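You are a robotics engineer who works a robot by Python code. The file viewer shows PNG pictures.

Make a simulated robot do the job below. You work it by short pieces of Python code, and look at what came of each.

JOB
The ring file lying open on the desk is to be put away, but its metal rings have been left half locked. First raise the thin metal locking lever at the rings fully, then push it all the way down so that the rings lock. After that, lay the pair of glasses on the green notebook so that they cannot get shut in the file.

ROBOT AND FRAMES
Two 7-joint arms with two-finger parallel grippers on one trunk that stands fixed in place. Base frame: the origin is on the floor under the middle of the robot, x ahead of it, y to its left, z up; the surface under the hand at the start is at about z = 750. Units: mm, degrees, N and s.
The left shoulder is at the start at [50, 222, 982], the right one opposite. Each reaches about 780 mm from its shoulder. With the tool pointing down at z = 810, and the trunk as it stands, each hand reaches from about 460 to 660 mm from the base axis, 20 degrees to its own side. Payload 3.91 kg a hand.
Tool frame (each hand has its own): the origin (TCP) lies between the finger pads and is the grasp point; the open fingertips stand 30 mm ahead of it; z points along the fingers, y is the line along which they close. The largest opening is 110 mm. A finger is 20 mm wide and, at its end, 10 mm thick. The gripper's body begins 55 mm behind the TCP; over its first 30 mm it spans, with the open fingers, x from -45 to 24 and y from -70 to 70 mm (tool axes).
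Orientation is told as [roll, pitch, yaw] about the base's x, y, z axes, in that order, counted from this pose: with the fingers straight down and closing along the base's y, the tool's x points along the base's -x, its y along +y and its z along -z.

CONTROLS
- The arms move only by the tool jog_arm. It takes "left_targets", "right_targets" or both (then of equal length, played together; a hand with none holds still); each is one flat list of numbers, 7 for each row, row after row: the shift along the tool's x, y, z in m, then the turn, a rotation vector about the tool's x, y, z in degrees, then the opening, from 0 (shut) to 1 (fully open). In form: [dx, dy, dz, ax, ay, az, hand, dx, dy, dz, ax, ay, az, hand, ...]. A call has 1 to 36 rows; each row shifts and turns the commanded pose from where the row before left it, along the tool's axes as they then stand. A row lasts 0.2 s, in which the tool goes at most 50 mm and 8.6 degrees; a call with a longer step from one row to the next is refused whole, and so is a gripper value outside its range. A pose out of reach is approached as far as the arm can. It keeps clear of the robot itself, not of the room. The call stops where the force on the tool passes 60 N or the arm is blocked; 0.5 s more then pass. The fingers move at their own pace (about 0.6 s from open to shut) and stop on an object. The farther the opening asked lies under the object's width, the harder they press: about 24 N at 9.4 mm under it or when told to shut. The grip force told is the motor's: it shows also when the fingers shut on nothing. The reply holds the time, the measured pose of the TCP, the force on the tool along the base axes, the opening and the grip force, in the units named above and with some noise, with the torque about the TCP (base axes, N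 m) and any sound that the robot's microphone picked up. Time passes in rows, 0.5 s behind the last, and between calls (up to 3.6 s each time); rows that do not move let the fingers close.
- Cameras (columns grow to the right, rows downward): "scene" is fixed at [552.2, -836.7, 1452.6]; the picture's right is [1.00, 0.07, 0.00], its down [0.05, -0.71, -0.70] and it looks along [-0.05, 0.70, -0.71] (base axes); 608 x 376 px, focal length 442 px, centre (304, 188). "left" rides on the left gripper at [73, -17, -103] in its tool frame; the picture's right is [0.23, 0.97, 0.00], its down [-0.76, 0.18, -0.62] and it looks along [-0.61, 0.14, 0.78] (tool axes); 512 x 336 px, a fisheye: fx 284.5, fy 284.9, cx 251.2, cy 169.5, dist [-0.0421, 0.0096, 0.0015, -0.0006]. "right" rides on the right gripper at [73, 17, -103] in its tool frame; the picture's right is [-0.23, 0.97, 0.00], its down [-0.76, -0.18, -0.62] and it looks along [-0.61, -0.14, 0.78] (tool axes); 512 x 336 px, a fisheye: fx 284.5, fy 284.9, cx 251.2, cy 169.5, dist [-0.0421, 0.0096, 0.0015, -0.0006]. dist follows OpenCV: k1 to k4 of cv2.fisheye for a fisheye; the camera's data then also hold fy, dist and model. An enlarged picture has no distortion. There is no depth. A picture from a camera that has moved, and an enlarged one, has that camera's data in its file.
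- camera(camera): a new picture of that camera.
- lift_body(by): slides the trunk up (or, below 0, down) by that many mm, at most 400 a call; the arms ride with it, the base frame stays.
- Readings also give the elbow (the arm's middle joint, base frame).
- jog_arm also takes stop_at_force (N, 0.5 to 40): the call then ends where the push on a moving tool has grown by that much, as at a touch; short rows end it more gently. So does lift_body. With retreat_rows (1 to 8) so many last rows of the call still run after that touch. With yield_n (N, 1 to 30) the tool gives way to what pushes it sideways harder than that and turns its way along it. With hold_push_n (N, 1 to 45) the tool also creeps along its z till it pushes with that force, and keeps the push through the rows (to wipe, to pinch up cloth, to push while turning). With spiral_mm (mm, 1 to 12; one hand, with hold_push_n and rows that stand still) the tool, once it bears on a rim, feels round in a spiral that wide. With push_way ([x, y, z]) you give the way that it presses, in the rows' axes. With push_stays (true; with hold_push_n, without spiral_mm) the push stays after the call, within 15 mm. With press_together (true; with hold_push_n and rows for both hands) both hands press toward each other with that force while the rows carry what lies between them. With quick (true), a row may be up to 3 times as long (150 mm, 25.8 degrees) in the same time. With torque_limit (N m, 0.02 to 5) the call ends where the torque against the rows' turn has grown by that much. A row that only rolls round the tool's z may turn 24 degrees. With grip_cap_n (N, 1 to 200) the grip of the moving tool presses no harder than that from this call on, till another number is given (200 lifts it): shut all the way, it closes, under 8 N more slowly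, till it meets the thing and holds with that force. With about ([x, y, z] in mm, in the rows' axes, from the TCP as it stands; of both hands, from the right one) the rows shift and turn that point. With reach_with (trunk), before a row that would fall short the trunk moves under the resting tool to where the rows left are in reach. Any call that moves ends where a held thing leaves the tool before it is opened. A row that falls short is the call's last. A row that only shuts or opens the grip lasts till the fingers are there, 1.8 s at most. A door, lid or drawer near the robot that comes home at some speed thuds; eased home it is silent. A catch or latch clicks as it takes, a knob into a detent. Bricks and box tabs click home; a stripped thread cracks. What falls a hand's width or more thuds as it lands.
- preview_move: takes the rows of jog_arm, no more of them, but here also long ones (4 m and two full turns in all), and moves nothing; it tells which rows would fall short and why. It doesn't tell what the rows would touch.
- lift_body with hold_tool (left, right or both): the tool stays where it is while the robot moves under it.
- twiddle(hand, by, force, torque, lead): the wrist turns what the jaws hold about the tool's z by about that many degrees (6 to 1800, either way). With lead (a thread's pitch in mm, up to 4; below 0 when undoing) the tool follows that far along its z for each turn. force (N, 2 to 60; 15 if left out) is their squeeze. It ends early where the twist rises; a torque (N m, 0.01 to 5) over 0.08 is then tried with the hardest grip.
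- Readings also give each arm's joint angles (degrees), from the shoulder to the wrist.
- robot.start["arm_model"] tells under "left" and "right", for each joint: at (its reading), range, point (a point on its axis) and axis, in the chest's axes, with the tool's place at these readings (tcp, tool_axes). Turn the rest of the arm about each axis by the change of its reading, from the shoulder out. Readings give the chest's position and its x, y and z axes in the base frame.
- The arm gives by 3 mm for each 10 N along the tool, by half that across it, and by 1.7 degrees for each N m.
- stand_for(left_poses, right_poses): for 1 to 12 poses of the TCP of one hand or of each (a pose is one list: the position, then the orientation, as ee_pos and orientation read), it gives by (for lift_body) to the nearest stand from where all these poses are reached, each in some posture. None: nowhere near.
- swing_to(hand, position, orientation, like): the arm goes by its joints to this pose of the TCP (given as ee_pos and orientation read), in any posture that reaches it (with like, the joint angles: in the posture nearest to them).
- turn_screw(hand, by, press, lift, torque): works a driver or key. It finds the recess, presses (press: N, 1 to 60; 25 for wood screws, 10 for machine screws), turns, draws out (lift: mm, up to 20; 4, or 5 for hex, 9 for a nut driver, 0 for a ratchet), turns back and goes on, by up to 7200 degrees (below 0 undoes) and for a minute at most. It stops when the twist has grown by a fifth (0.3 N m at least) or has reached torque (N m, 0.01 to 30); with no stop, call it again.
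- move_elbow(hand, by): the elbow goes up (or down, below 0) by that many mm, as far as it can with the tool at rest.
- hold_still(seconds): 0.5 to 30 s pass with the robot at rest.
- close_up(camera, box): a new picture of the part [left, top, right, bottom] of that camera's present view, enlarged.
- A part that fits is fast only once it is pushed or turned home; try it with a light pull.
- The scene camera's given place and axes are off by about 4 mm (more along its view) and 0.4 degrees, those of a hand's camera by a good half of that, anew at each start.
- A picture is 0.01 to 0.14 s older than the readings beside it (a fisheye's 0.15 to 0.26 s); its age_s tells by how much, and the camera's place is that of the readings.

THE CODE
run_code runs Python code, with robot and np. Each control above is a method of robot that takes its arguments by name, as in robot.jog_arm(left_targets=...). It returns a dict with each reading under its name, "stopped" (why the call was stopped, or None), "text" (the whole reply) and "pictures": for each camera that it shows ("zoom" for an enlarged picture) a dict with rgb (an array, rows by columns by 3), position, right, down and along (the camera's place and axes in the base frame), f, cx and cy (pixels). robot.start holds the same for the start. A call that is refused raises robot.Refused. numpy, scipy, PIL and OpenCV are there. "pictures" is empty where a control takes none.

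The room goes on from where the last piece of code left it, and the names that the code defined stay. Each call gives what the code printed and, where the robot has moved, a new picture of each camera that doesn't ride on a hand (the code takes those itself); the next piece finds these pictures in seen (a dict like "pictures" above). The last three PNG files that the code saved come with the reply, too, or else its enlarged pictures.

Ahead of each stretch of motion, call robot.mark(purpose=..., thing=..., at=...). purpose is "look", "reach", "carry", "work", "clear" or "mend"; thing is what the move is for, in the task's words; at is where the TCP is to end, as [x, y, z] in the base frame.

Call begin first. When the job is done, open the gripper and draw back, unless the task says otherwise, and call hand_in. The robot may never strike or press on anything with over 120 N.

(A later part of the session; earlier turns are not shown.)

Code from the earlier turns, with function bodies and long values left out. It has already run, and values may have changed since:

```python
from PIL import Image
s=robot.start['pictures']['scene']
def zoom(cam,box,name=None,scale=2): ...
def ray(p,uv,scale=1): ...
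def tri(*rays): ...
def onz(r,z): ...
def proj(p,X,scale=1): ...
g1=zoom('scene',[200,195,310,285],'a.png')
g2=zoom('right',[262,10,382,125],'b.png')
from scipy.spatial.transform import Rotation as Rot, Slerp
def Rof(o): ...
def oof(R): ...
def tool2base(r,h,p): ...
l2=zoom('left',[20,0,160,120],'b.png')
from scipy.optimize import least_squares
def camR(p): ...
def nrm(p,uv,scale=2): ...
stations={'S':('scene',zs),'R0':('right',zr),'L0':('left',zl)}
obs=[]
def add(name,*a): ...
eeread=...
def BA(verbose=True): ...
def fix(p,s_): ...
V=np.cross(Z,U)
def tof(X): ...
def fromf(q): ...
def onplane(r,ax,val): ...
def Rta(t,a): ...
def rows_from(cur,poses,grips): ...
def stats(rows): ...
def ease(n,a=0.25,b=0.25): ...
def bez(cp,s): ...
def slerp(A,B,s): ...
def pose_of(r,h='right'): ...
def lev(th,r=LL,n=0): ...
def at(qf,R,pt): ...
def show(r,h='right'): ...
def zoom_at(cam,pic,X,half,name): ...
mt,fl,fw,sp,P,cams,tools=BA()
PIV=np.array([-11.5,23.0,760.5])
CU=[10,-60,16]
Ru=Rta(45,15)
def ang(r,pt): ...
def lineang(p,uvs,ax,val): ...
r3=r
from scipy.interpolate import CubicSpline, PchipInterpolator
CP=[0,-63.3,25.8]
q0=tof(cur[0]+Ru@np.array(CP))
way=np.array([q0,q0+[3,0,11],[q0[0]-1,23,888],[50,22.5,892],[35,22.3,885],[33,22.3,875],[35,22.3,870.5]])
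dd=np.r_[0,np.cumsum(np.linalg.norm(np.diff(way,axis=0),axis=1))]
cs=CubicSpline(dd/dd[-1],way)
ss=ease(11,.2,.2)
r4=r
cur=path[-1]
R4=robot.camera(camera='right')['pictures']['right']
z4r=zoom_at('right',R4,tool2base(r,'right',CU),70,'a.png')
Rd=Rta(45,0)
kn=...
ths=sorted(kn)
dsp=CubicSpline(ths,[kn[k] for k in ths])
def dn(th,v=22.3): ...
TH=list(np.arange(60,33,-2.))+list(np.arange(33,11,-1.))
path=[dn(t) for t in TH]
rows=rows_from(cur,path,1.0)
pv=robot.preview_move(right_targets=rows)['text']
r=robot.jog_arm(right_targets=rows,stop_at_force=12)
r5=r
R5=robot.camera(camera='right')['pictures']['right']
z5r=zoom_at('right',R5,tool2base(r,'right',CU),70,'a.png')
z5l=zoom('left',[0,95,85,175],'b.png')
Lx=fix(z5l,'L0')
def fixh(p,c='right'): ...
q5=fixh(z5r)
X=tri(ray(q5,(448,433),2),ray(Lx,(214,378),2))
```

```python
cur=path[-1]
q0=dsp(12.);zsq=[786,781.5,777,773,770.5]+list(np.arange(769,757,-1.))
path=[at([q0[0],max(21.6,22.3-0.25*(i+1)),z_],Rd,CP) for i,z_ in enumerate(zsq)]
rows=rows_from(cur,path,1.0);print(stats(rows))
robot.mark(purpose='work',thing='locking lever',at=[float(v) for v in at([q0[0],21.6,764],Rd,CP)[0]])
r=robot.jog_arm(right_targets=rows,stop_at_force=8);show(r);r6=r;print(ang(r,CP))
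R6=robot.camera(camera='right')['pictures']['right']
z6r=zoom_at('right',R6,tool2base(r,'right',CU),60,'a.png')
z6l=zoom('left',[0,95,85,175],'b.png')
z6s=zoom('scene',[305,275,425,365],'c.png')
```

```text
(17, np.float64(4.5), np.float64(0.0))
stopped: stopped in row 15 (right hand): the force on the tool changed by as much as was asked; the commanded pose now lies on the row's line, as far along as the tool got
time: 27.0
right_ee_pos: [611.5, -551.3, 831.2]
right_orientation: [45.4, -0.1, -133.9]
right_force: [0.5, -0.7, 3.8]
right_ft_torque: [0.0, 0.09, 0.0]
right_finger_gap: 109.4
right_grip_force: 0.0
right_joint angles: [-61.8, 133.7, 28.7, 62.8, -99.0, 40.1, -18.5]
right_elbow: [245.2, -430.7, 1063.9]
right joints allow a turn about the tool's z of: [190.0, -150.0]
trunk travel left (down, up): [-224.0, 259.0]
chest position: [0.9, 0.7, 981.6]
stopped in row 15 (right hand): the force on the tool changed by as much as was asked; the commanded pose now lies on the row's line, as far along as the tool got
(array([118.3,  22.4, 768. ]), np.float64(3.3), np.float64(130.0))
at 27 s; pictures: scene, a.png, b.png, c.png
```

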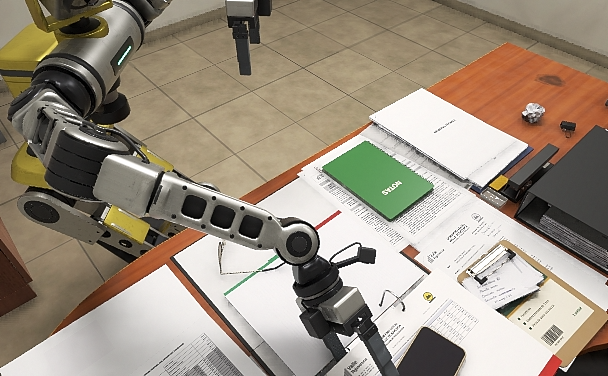

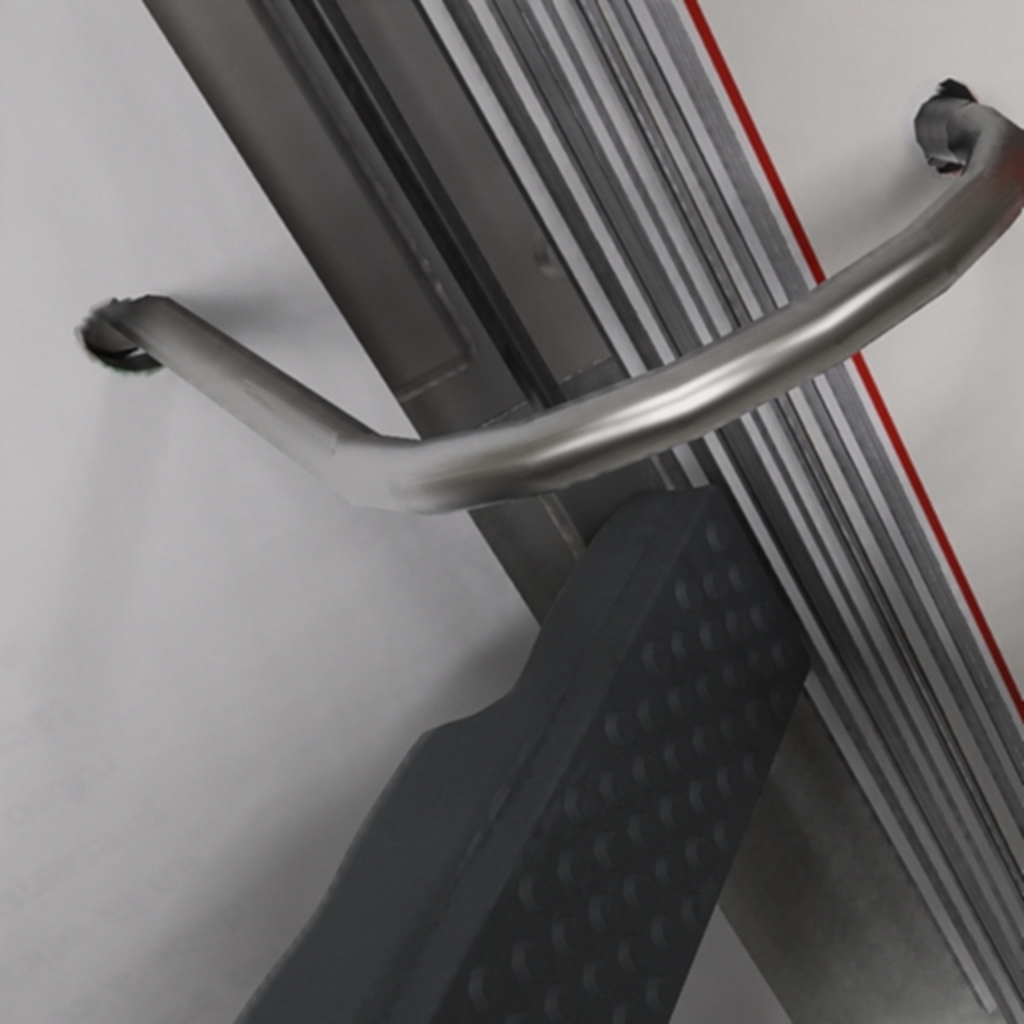

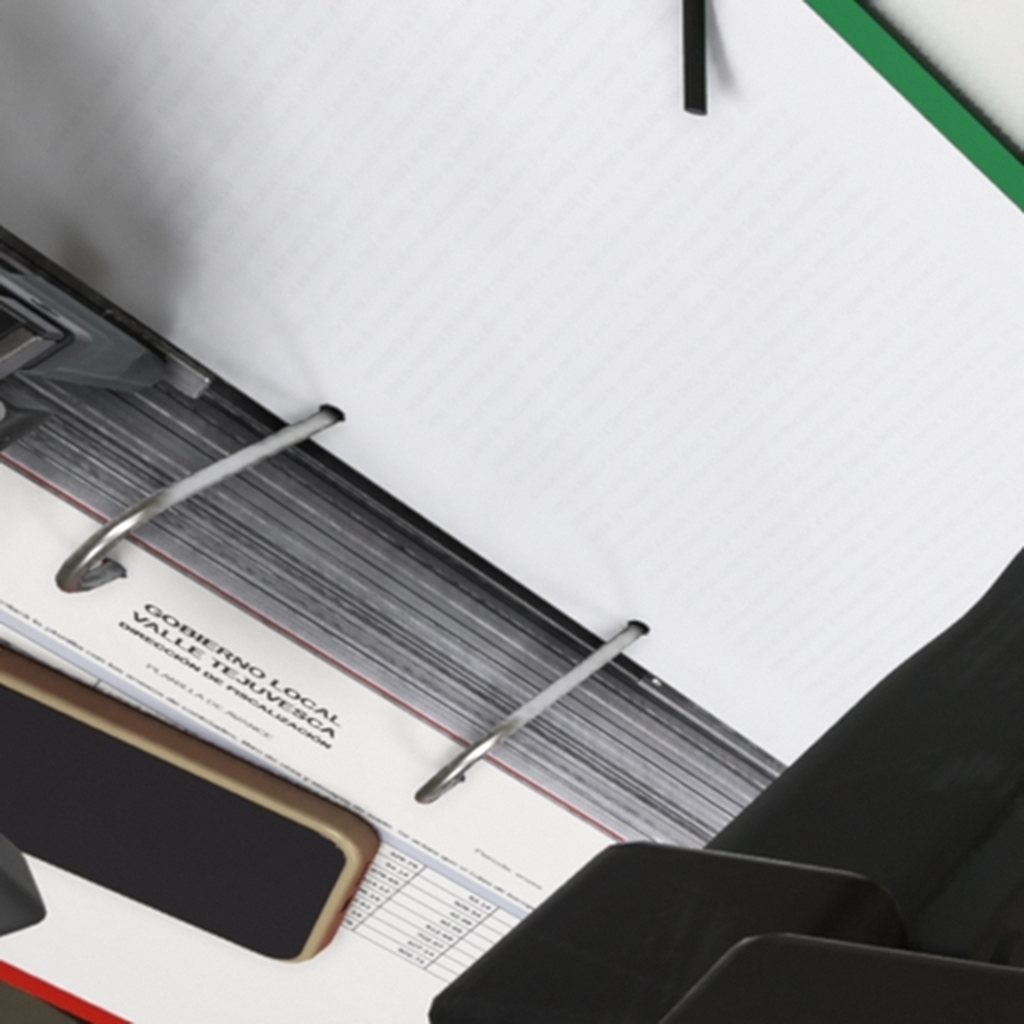

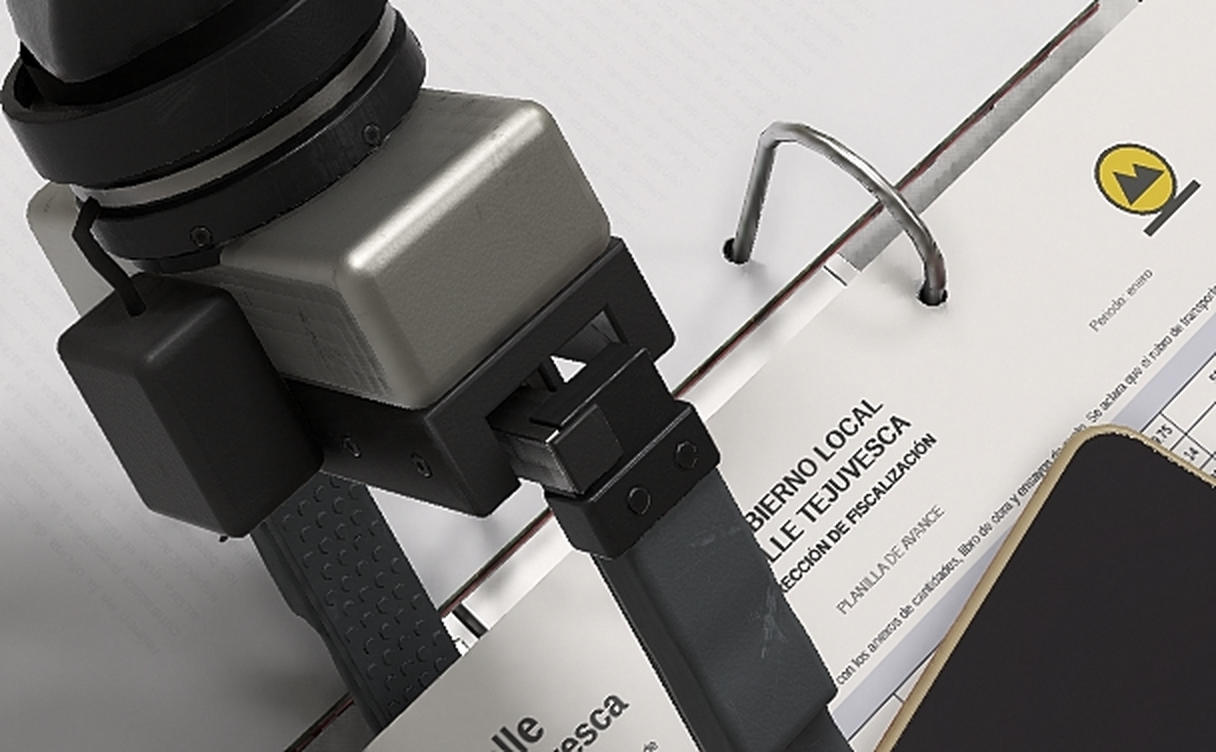

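```python
l2b=zoom('left',[20,0,160,120],'a.png')
l4=zoom('left',[70,0,115,30],'b.png')
cur=(pose_of(r6)[0],Rd)
Rg=Rof([0,0,-89]);Rp=Rof([0,0,-45])
test=[(cur[0]+[0,0,90]-10*V,Rd),(np.array([480,-430,930.]),slerp(Rd,Rg,.5)),(np.array([364,-313,860.]),Rg),(np.array([364,-313,788.]),Rg),(np.array([380,-305,850.]),Rg),(np.array([500,-230,860.]),slerp(Rg,Rp,.5)),(np.array([612,-144,840.]),Rp),(np.array([618,-141,802.]),Rp),(np.array([605,-150,880.]),Rp),(np.array([480,-300,950.]),Rp)]
print(robot.preview_move(right_targets=rows_from(cur,test,0.4))['text'])
G1,G2,L2=fix(g1,'S'),fix(g2,'R0'),fix(l2,'L0')
print('padarmL',tri(ray(G1,(342,351),2),ray(G2,(483,264),2),ray(L2,(574,234),2)))
print('padarmR',tri(ray(G1,(327,417),2),ray(G2,(388,297),2),ray(L2,(501,212),2)))
im=Image.fromarray(g1['rgb']).crop((130,140,230,260)).resize((800,960),Image.LANCZOS);im.save('c.png')
```

```text
right hand would fall short: row 7, 8, 9, 10 (row 7: joint 1, 2 at its end (1 is at the shoulder); short by 105.0 mm and 16.0 degrees; another posture of the arm reaches the last pose; with reach_with the robot looks for a place from which the rows are in reach)
padarmL (array([ 360.3, -307.3,  773. ]), [0.7, 0.9, 0.4])
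padarmR (array([ 360.7, -326.3,  773.3]), [1.0, 1.9, 1.1])
at 27 s; pictures: scene, a.png, b.png, c.png
```

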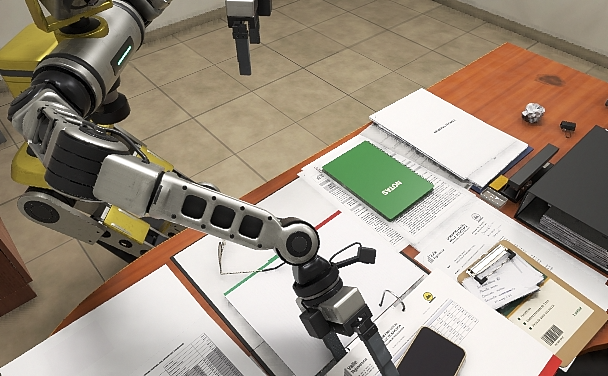

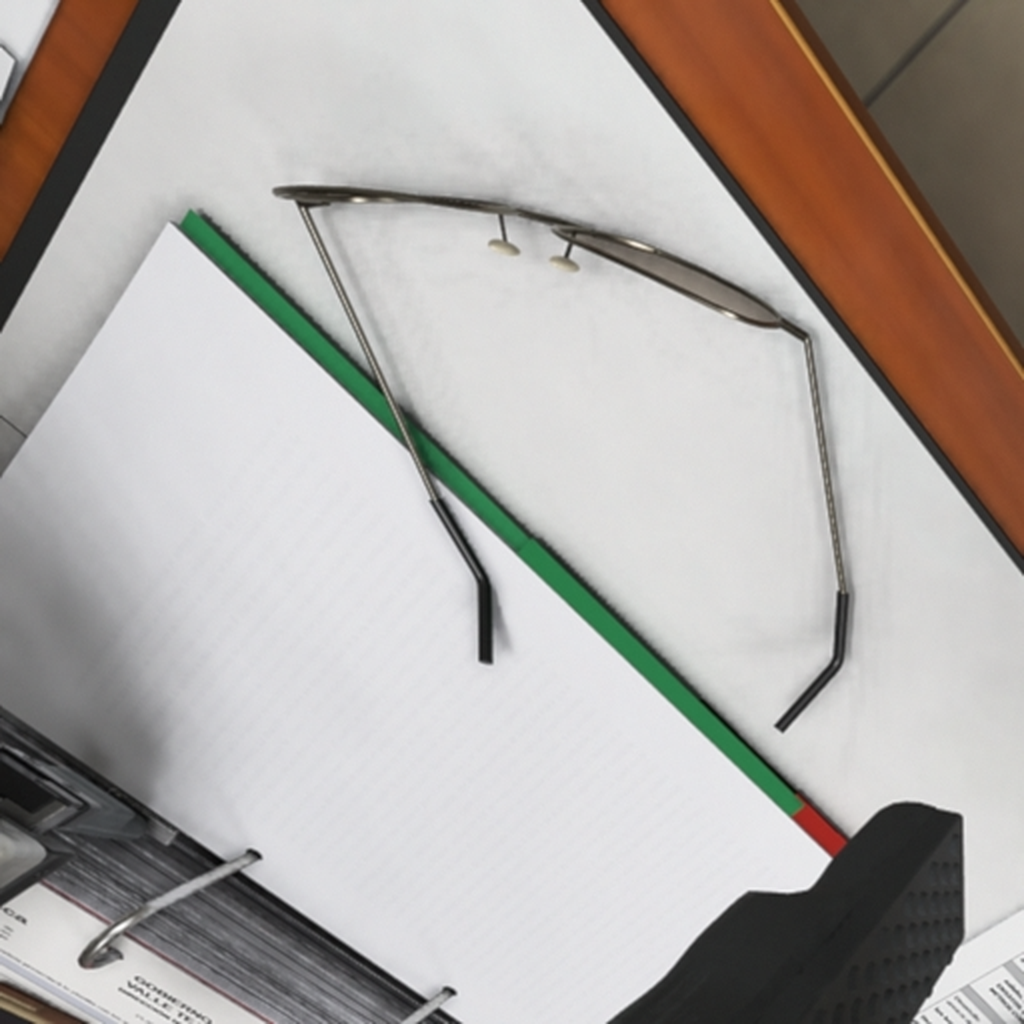

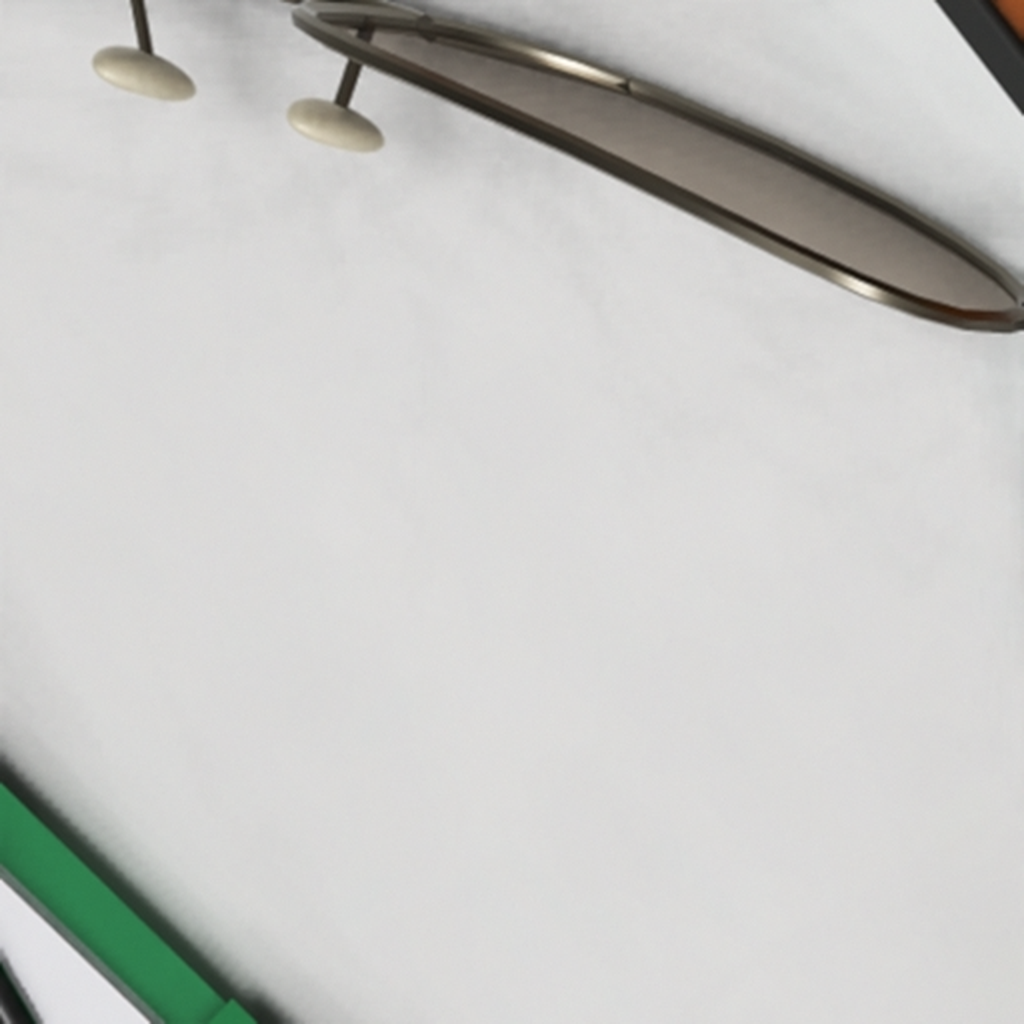

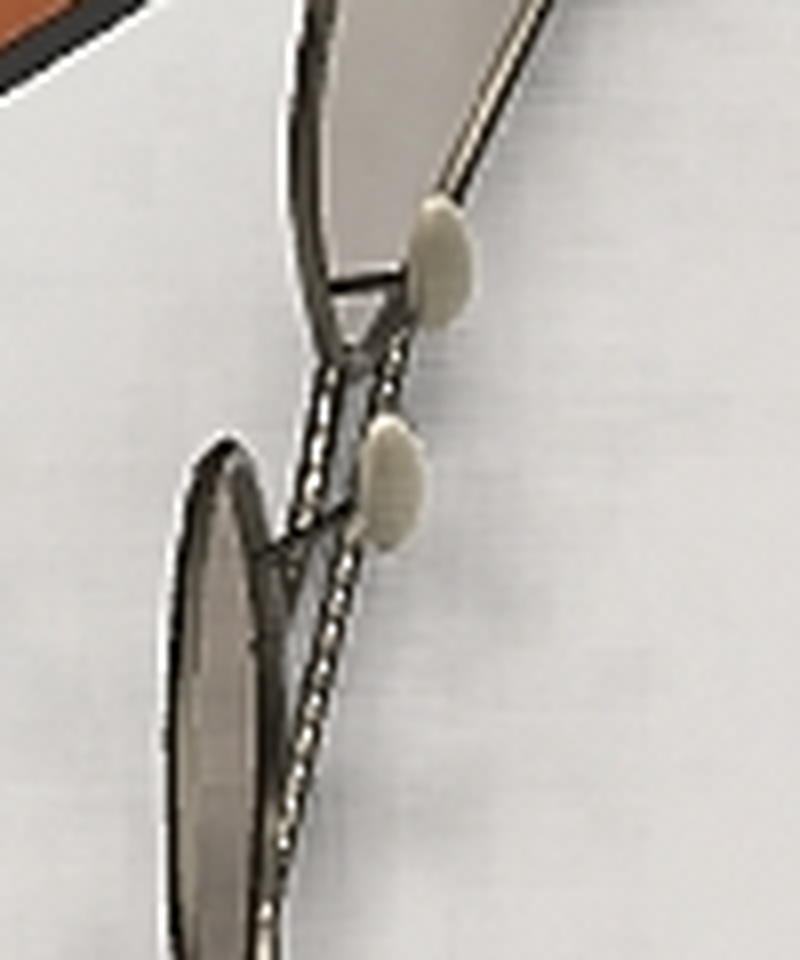

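```python
AM=robot.start['arm_model'];CH=np.array(r6['chest position'])
def FK(q,h='right'):
    m=AM[h];R=np.eye(3);t=np.zeros(3);pts_=[]
    for i in range(7):
        p=np.array(m['point'][i]);a=np.array(m['axis'][i]);a=a/np.linalg.norm(a)
        pts_.append(R@p+t+CH)
        Ri=Rot.from_rotvec(a*np.radians(q[i]-m['at'][i])).as_matrix()
        t=R@(p-Ri@p)+t;R=R@Ri
    return R@np.array(m['tcp'])+t+CH,R@np.array(m['tool_axes']).T,np.array(pts_)
qn=np.array(r6['right_joint angles']);print(FK(qn)[0],oof(FK(qn)[1]))
rng=np.array(AM['right']['range'])
def IK(p,R,q0,w=0.02):
    def f(q):
        a,B,_=FK(q);return np.r_[a-p,3*np.degrees(Rot.from_matrix(B@R.T).as_rotvec()),w*(q-q0)]
    s_=least_squares(f,np.clip(q0,rng[:,0]+3,rng[:,1]-3),bounds=(rng[:,0]+2,rng[:,1]-2));return s_.x,np.linalg.norm(s_.fun[:6])
lift=(cur[0]+[0,0,100]-25*V,Rd)
qa,e=IK(*lift,qn);print('lift',qa.round(),e)
hov=(np.array([364,-313,880.]),Rg)
for q0 in ([100,50,-120,100,-50,100,-70],[80,40,-90,100,-50,90,-70],[60,50,-70,110,-70,90,-70],[120,50,-130,110,-50,90,-70],[100,50,120,100,-50,100,-70],[80,40,90,100,-50,90,-70]):
    qb,e=IK(*hov,np.array(q0,float));print(qb.round(),round(e,2),FK(qb)[2][3].round())
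    T=[FK(qa+(qb-qa)*s_) for s_ in np.linspace(0,1,7)];print('   ',[t[0].round().tolist() for t in T])
    qc=qb
    for p,R in test[3:8]:
        qc,e=IK(p,R,qc);print('      ',qc.round(),round(e,1),FK(qc)[2][3].round())
```

```text
[ 613.05424729 -549.70398036  831.42496516] [ 4.53567362e+01 -2.31703159e-02 -1.33797957e+02]
lift [-46. 132.  29.  70. -96.  52. -25.] 0.003041011763054634
[ 121.   72. -108.  118.  -76.   96.  -47.] 0.01 [ 147. -499. 1033.]
    [[594.0, -534.0, 931.0], [472.0, -630.0, 961.0], [383.0, -643.0, 908.0], [363.0, -576.0, 841.0], [381.0, -466.0, 818.0], [387.0, -365.0, 840.0], [364.0, -313.0, 880.0]]
       [ 111.   74. -115.  120.  -87.   83.  -46.] 0.0 [ 148. -502. 1011.]
       [ 117.   70. -110.  116.  -79.   91.  -46.] 0.0 [ 162. -494. 1031.]
       [ 109.   42. -106.   86.  -76.   88.  -71.] 0.0 [ 273. -408. 1053.]
       [  99.   10. -103.   37.  -75.   90. -109.] 0.0 [ 345. -253. 1024.]
       [  95.    8. -104.   33.  -76.   87. -111.] 0.0 [ 348. -242. 1003.]
[ 98.  73. -82. 118. -80. 103. -45.] 0.01 [ 156. -500. 1000.]
    [[594.0, -534.0, 931.0], [483.0, -615.0, 955.0], [399.0, -627.0, 914.0], [369.0, -573.0, 857.0], [374.0, -478.0, 831.0], [379.0, -381.0, 844.0], [364.0, -313.0, 880.0]]
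       [ 88.  75. -89. 120. -91.  90. -46.] 0.0 [ 147. -504.  979.]
       [ 95.  71. -84. 116. -84.  99. -45.] 0.0 [ 168. -496.  994.]
       [ 96.  43. -86.  86. -86.  99. -70.] 0.0 [ 280. -411. 1006.]
       [  94.   10.  -88.   37.  -90.   95. -108.] 0.0 [ 346. -255. 1005.]
       [  91.    8.  -89.   33.  -91.   91. -110.] 0.0 [ 348. -244.  986.]
[ 80.  71. -60. 118. -83. 110. -44.] 0.01 [ 165. -497.  971.]
    [[594.0, -534.0, 931.0], [491.0, -605.0, 947.0], [411.0, -613.0, 912.0], [376.0, -565.0, 863.0], [373.0, -479.0, 837.0], [375.0, -386.0, 847.0], [364.0, -313.0, 880.0]]
       [ 69.  74. -67. 120. -94.  95. -46.] 0.0 [ 147. -502.  952.]
       [ 77.  69. -63. 116. -88. 105. -45.] 0.0 [ 174. -492.  962.]
       [ 85.  42. -69.  86. -95. 107. -70.] 0.0 [ 286. -405.  967.]
       [  91.   10.  -76.   37. -101.   99. -109.] 0.0 [ 348. -252.  989.]
       [  87.    8.  -77.   33. -102.   95. -111.] 0.0 [ 348. -242.  972.]
[ 138.   70. -127.  118.  -73.   91.  -48.] 0.01 [ 140. -495. 1061.]
    [[594.0, -534.0, 931.0], [462.0, -641.0, 961.0], [373.0, -650.0, 896.0], [367.0, -568.0, 822.0], [394.0, -444.0, 807.0], [395.0, -345.0, 837.0], [364.0, -313.0, 880.0]]
       [ 127.   70. -133.  120.  -84.   77.  -46.] 0.0 [ 150. -497. 1039.]
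       [ 133.   66. -129.  116.  -75.   84.  -48.] 0.0 [ 158. -488. 1063.]
       [ 118.   40. -119.   86.  -68.   82.  -73.] 0.0 [ 268. -398. 1085.]
       [ 102.    9. -114.   37.  -65.   87. -110.] 0.0 [ 343. -249. 1036.]
       [  98.    7. -114.   33.  -66.   84. -112.] 0.0 [ 347. -238. 1014.]
[ 152.  -20.  145.  118.   39.   55. -142.] 0.04 [ 201. -131. 1223.]
    [[594.0, -534.0, 931.0], [498.0, -506.0, 1196.0], [202.0, -525.0, 1363.0], [-92.0, -582.0, 1207.0], [-71.0, -588.0, 896.0], [184.0, -485.0, 778.0], [364.0, -313.0, 880.0]]
       [ 136.  -20.  145.  120.   58.   45. -156.] 0.0 [ 259. -130. 1175.]
       [ 145.  -21.  145.  116.   46.   53. -144.] 1.7 [ 226. -126. 1203.]
       [ 130.  -21.  145.   81.   45.   71. -145.] 18.9 [ 277. -126. 1150.]
       [ 110.  -19.  144.   37.   40.   81. -139.] 0.0 [ 325. -136. 1062.]
       [ 104.  -18.  144.   33.   40.   78. -138.] 0.0 [ 333. -141. 1037.]
[-29. 116.  36. 118. -68.  83. -51.] 0.02 [ 133. -485. 1095.]
    [[594.0, -534.0, 931.0], [567.0, -496.0, 910.0], [535.0, -455.0, 895.0], [499.0, -414.0, 885.0], [458.0, -376.0, 880.0], [413.0, -341.0, 879.0], [364.0, -313.0, 880.0]]
       [-41. 115.  31. 120. -79.  70. -47.] 0.0 [ 153. -486. 1073.]
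       [-36. 119.  36. 116. -70.  77. -50.] 0.0 [ 155. -476. 1097.]
       [-56. 144.  50.  86. -61.  76. -76.] 0.0 [ 264. -385. 1111.]
       [-64. 145.  58.  83. -68.  59. -95.] 81.9 [ 283. -378. 1083.]
       [-64. 145.  53.  85. -68.  51. -95.] 93.2 [ 284. -379. 1082.]
at 27 s; pictures: none, as the robot has not moved
```

```python
mid=(np.array([440,-470,925.]),slerp(Rd,Rg,.7))
hov=(np.array([364,-313,905.]),Rg)
qa,e=IK(*mid,qn);qb,e2=IK(*hov,np.array([105,72,-90,117,-76,103,-45.]));print(qa.round(),e,qb.round(),e2)
print([FK(qa+(qb-qa)*s_)[0].round().tolist() for s_ in np.linspace(0,1,9)])
ss=ease(14,.3,.2)
path=[(bez([cur[0],cur[0]+[0,0,85]-8*V,mid[0]+[70,-45,5],mid[0]],s_),slerp(Rd,mid[1],np.clip((s_-.15)/.85,0,1))) for s_ in ss]
gr=[float(1-0.62*np.clip((s_-.2)/.6,0,1)) for s_ in ss]
print([tof(p+R@np.array([10,-55*g-8,28])).round().tolist() for (p,R),g in zip(path,gr)])
rows=rows_from(cur,path,gr);print(stats(rows));pv=robot.preview_move(right_targets=rows)['text'];print(pv)
assert 'every row' in pv
robot.mark(purpose='clear',thing='locking lever',at=[float(v) for v in mid[0]])
r=robot.jog_arm(right_targets=rows);show(r);r7=r;print(mid[0],oof(mid[1]))
z7l=zoom('left',[0,95,85,175],'b.png')
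z7s=zoom('scene',[305,275,425,365],'c.png')
R7=robot.camera(camera='right')['pictures']['right']
Image.fromarray(R7['rgb']).resize((1024,672),Image.LANCZOS).save('a.png')
```

```text
[-27. 110.  36.  92. -81.  85. -65.] 0.0119779843275389 [108.  72. -88. 116. -76. 105. -45.] 0.00040060717818023395
[[440.0, -470.0, 925.0], [404.0, -491.0, 920.0], [379.0, -491.0, 904.0], [366.0, -474.0, 886.0], [365.0, -442.0, 873.0], [368.0, -403.0, 869.0], [371.0, -365.0, 875.0], [370.0, -333.0, 888.0], [364.0, -313.0, 905.0]]
[[108.0, 23.0, 770.0], [108.0, 22.0, 778.0], [110.0, 19.0, 791.0], [113.0, 10.0, 807.0], [121.0, -2.0, 827.0], [129.0, -16.0, 844.0], [138.0, -32.0, 859.0], [147.0, -50.0, 870.0], [155.0, -70.0, 879.0], [163.0, -90.0, 886.0], [171.0, -113.0, 889.0], [178.0, -136.0, 890.0], [182.0, -149.0, 890.0], [184.0, -154.0, 890.0]]
(14, np.float64(24.3), np.float64(4.9))
every row is in reach
stopped: None
time: 30.1
right_ee_pos: [439.0, -470.1, 923.6]
right_orientation: [13.2, -3.7, -102.1]
right_force: [-0.2, 0.1, -0.2]
right_ft_torque: [-0.01, 0.0, 0.0]
right_finger_gap: 41.7
right_grip_force: 0.1
right_joint angles: [-23.1, 112.6, 28.4, 92.2, -78.1, 82.0, -65.3]
right_elbow: [117.4, -490.0, 1087.6]
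right joints allow a turn about the tool's z of: [240.0, -100.0]
trunk travel left (down, up): [-224.0, 259.0]
chest position: [1.1, 0.6, 981.9]
[ 440. -470.  925.] [  13.28910832   -3.78591388 -102.27503255]
at 30 s; pictures: scene, b.png, c.png, a.png
```

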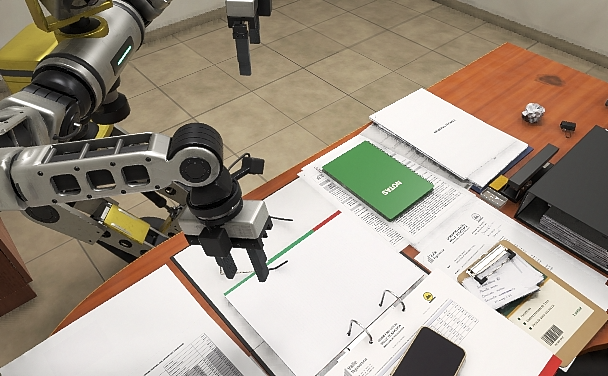

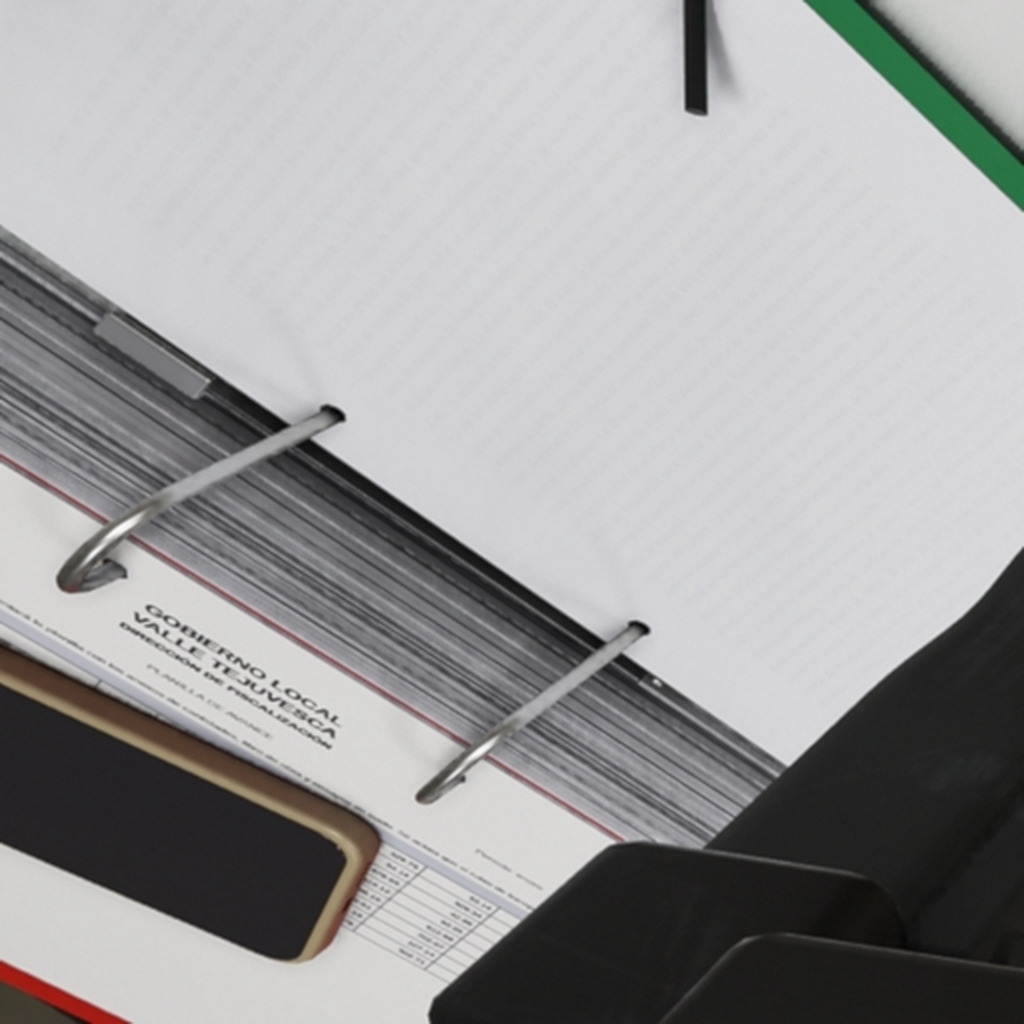

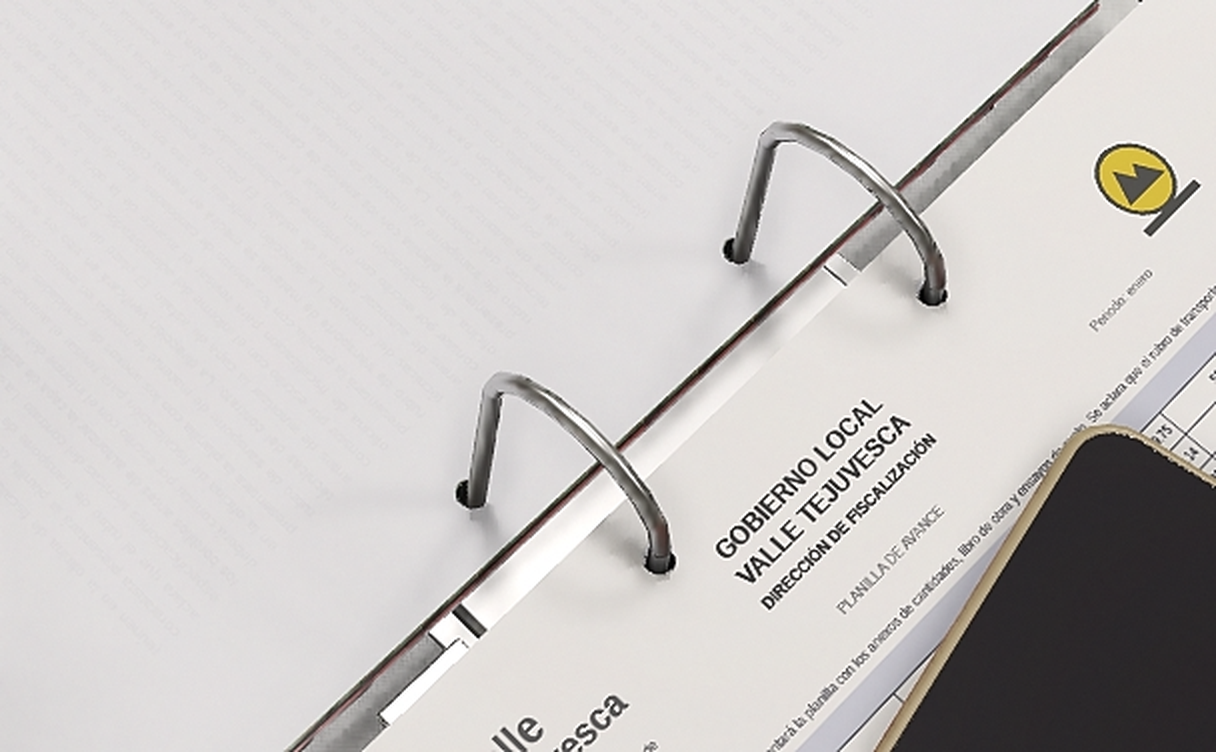

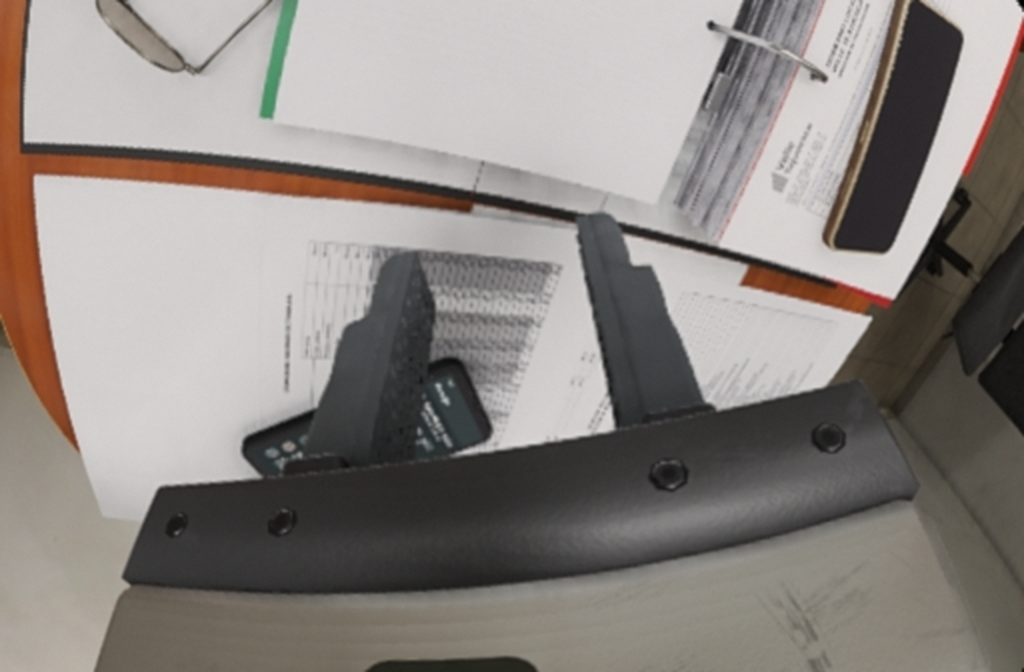

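```python
z7r=zoom('right',[30,0,140,70],None)
robot.mark(purpose='reach',thing='pair of glasses',at=[364,-313,788])
r=robot.swing_to(hand='right',position=[364,-313,905],orientation=[0,0,-89],like=[float(v) for v in qb]);show(r);r8=r
R8=robot.camera(camera='right')['pictures']['right']
Image.fromarray(R8['rgb']).resize((1024,672),Image.LANCZOS).save('a.png')
z8r=zoom_at('right',R8,[364,-317,770],55,'b.png')
z8s=zoom('scene',[200,195,310,285],'c.png')
cur=hov
print(robot.preview_move(right_targets=rows_from(cur,test[3:],0.38))['text'])
```

```text
stopped: None
time: 34.8
right_ee_pos: [365.5, -312.2, 904.8]
right_orientation: [0.2, -0.1, -89.1]
right_force: [-0.4, 0.1, -0.1]
right_ft_torque: [-0.01, 0.03, -0.01]
right_finger_gap: 41.7
right_grip_force: 0.1
right_joint angles: [104.6, 71.5, -83.9, 115.7, -76.9, 105.8, -44.6]
right_elbow: [158.3, -495.6, 1012.7]
trunk travel left (down, up): [-224.0, 259.0]
chest position: [-0.8, 1.9, 981.5]
every row is in reach
at 35 s; pictures: scene, a.png, b.png, c.png
```

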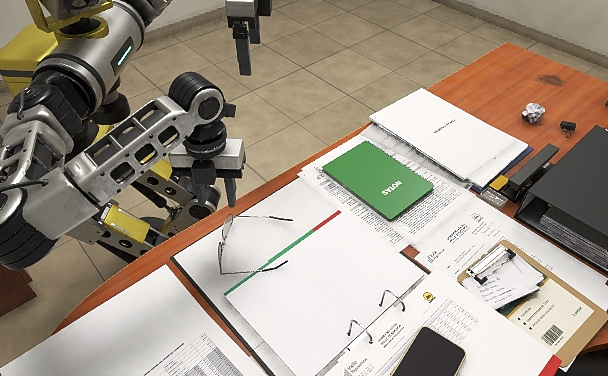

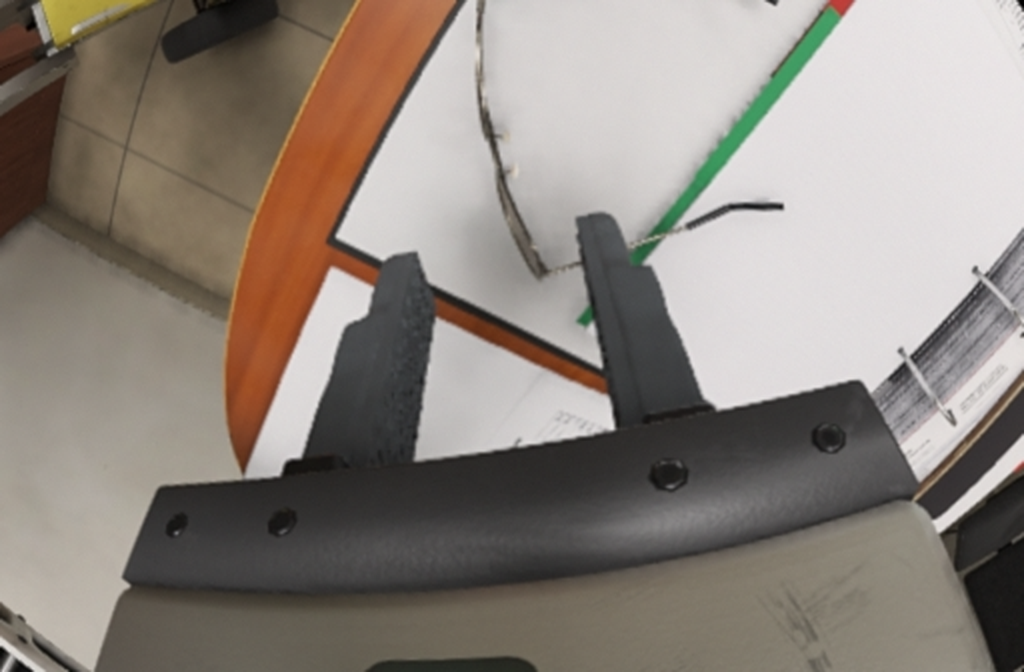

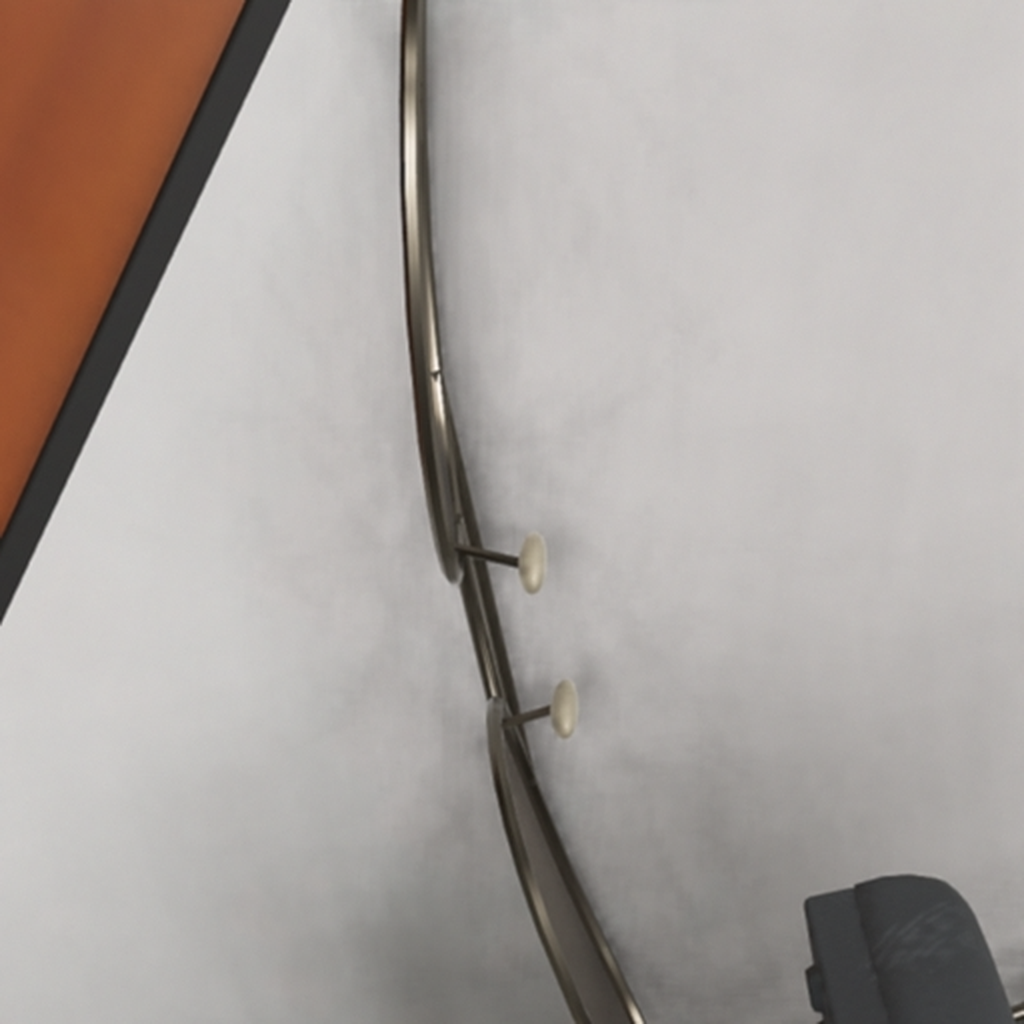

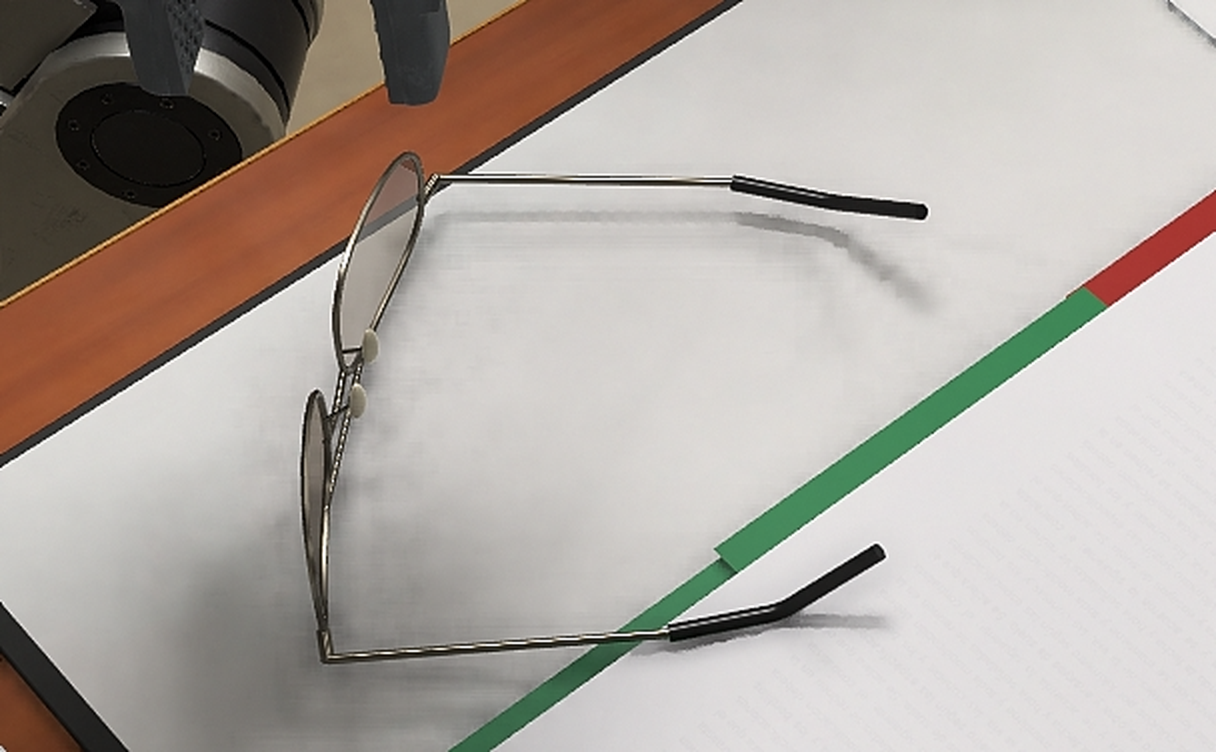

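```python
stations['R8']=('right',z8r);eeread['R8']=pose_of(r8)
add('padL',('R8',z8r,(533,562)));add('padR',('R8',z8r,(565,709)))
add('endR',('R8',R8,(783,206)));add('sleeveR',('R8',R8,(687,226)));
add('corner',('R8',R8,(336,238)));obs.append(('corner','S',nrm(s,(173.5,257.3),1)))
mt,fl,fw,sp,P,cams,tools=BA(False)
print(fl,sp['R8'].round(2),mt['right'].round(2),tools['R8'][0],z8r['position'],tool2base(r8,'right',[73,17,-103]))
for k in('padL','padR','hingeL','hingeR','bendR','bendL','corner','nb1','nb2','nb3','gtab'):print(k,P[k].round(1))
Q8=fix(z8r,'R8');G1=fix(g1,'S');G2=fix(g2,'R0');L2=fix(l2,'L0')
def onx(r,x): o,d=r;return (o+d*(x-o[0])/d[0]).round(1)
print('browjoin L',tri(ray(Q8,(436,374),2),ray(fix(l4,'L0'),(628,87),2)))
print('bridge end L',tri(ray(Q8,(459,520),2),ray(fix(l4,'L0'),(425,18),2)))
print('padarm L',tri(ray(Q8,(456,548),2),ray(fix(l4,'L0'),(368,28),2),ray(G2,(483,262),2)))
print('bridge mid',tri(ray(Q8,(477,625),2),ray(G1,(337,396),2)),'brow mid',tri(ray(Q8,(495,640),2),ray(G1,(349,412),2)))
Image.fromarray(z7r['rgb']).resize((1024,1024),Image.LANCZOS).save('a.png')
```

```text
26.861912252701043 [ 0.19  1.02 -0.11 -0.03 -0.04 -0.  ] [-0.13 -1.34 -3.52  0.35  0.04 -0.03] [ 364.87973518 -312.27103681  904.76345588] [ 380.2 -240.  1007.9] [ 380.98884874 -238.76789249 1007.73114762]
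padL [ 367.5 -309.4  776.9]
padR [ 367.6 -325.5  776.8]
hingeL [ 370.  -247.   765.2]
hingeR [ 372.3 -387.5  765.2]
bendR [ 469.8 -366.6  763.8]
bendL [ 469.2 -246.2  763.8]
corner [ 267.9 -348.8  752.8]
nb1 [544.1 -86.1 766.1]
nb2 [ 691.6 -233.4  766.4]
nb3 [647.6  18.4 767.3]
gtab [ 453.3 -348.4  760.2]
browjoin L (array([ 360.3, -294.6,  754.6]), [0.1, 0.1])
bridge end L (array([ 359.3, -308.7,  760.5]), [0.4, 0.4])
padarm L (array([ 360.2, -307.6,  772.6]), [0.4, 0.4, 0.8])
bridge mid (array([ 359.7, -317.7,  768. ]), [0.0, 0.0]) brow mid (array([ 361.9, -320.4,  765.6]), [0.9, 0.9])
at 35 s; pictures: a.png
```

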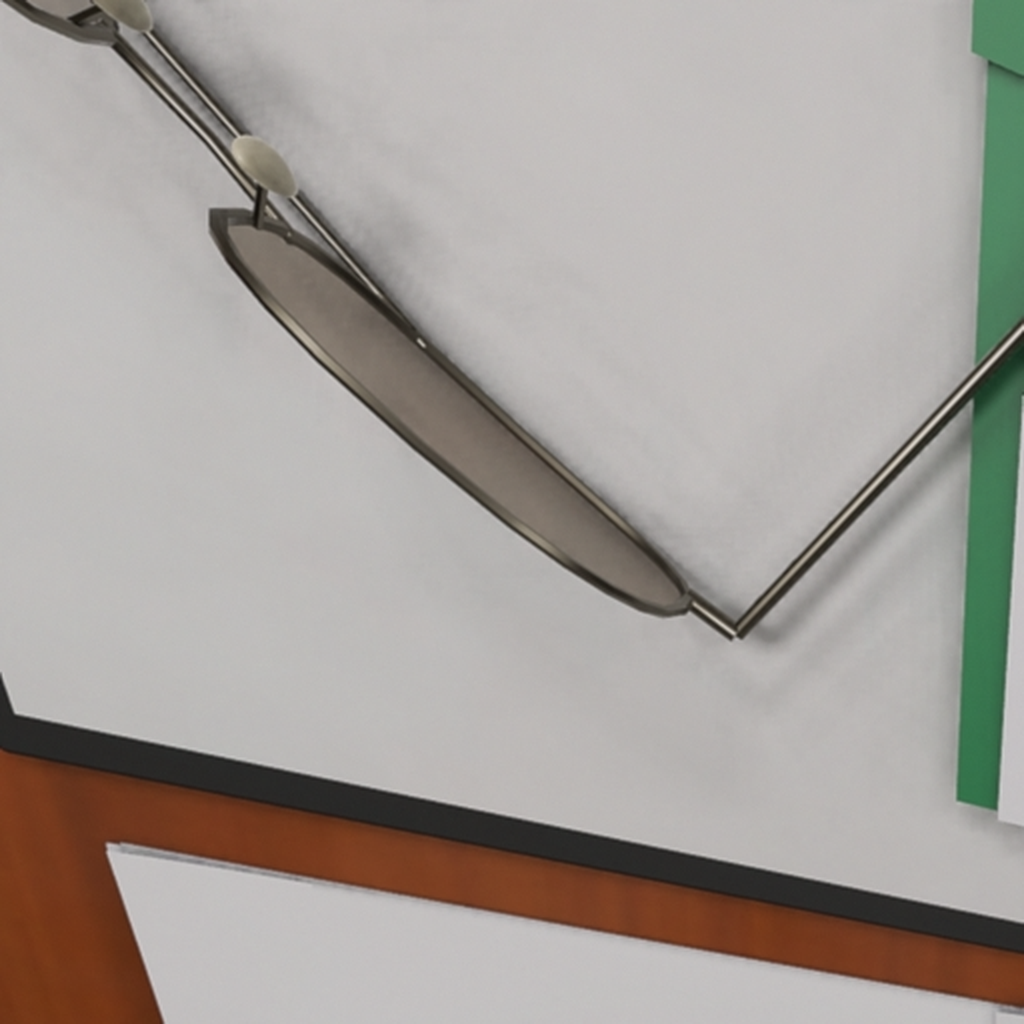

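```python
cur=(tools['R8'][0].copy(),Rg)
gp=np.array([363,-314.6,787.5])
path=[(cur[0]+(gp-cur[0])*s_,Rg) for s_ in ease(9,.2,.55)]
gr=list(np.linspace(.38,.30,9))
r=robot.jog_arm(right_targets=rows_from(cur,path,gr));show(r);r9=r;cur=path[-1]
R9=robot.camera(camera='right')['pictures']['right']
z9r=zoom_at('right',R9,[364,-317,770],70,'b.png')
z9s=zoom('scene',[200,195,310,285],'c.png')
q=fixh(z9r);print([proj(q,P[k],2).round() for k in('padL','padR')])
```

```text
stopped: None
time: 36.9
right_ee_pos: [361.6, -315.6, 787.1]
right_orientation: [-0.1, -0.2, -89.1]
right_force: [-0.6, 0.0, -0.2]
right_ft_torque: [-0.01, 0.01, -0.01]
right_finger_gap: 33.0
right_grip_force: 0.1
right_joint angles: [89.7, 75.3, -90.6, 120.4, -90.6, 89.5, -45.7]
right_elbow: [142.5, -503.2, 984.2]
right joints allow a turn about the tool's z of: [210.0, -120.0]
trunk travel left (down, up): [-224.0, 259.0]
chest position: [-0.8, 1.9, 981.6]
[array([543., 556.]), array([584., 731.])]
at 37 s; pictures: scene, b.png, c.png
```

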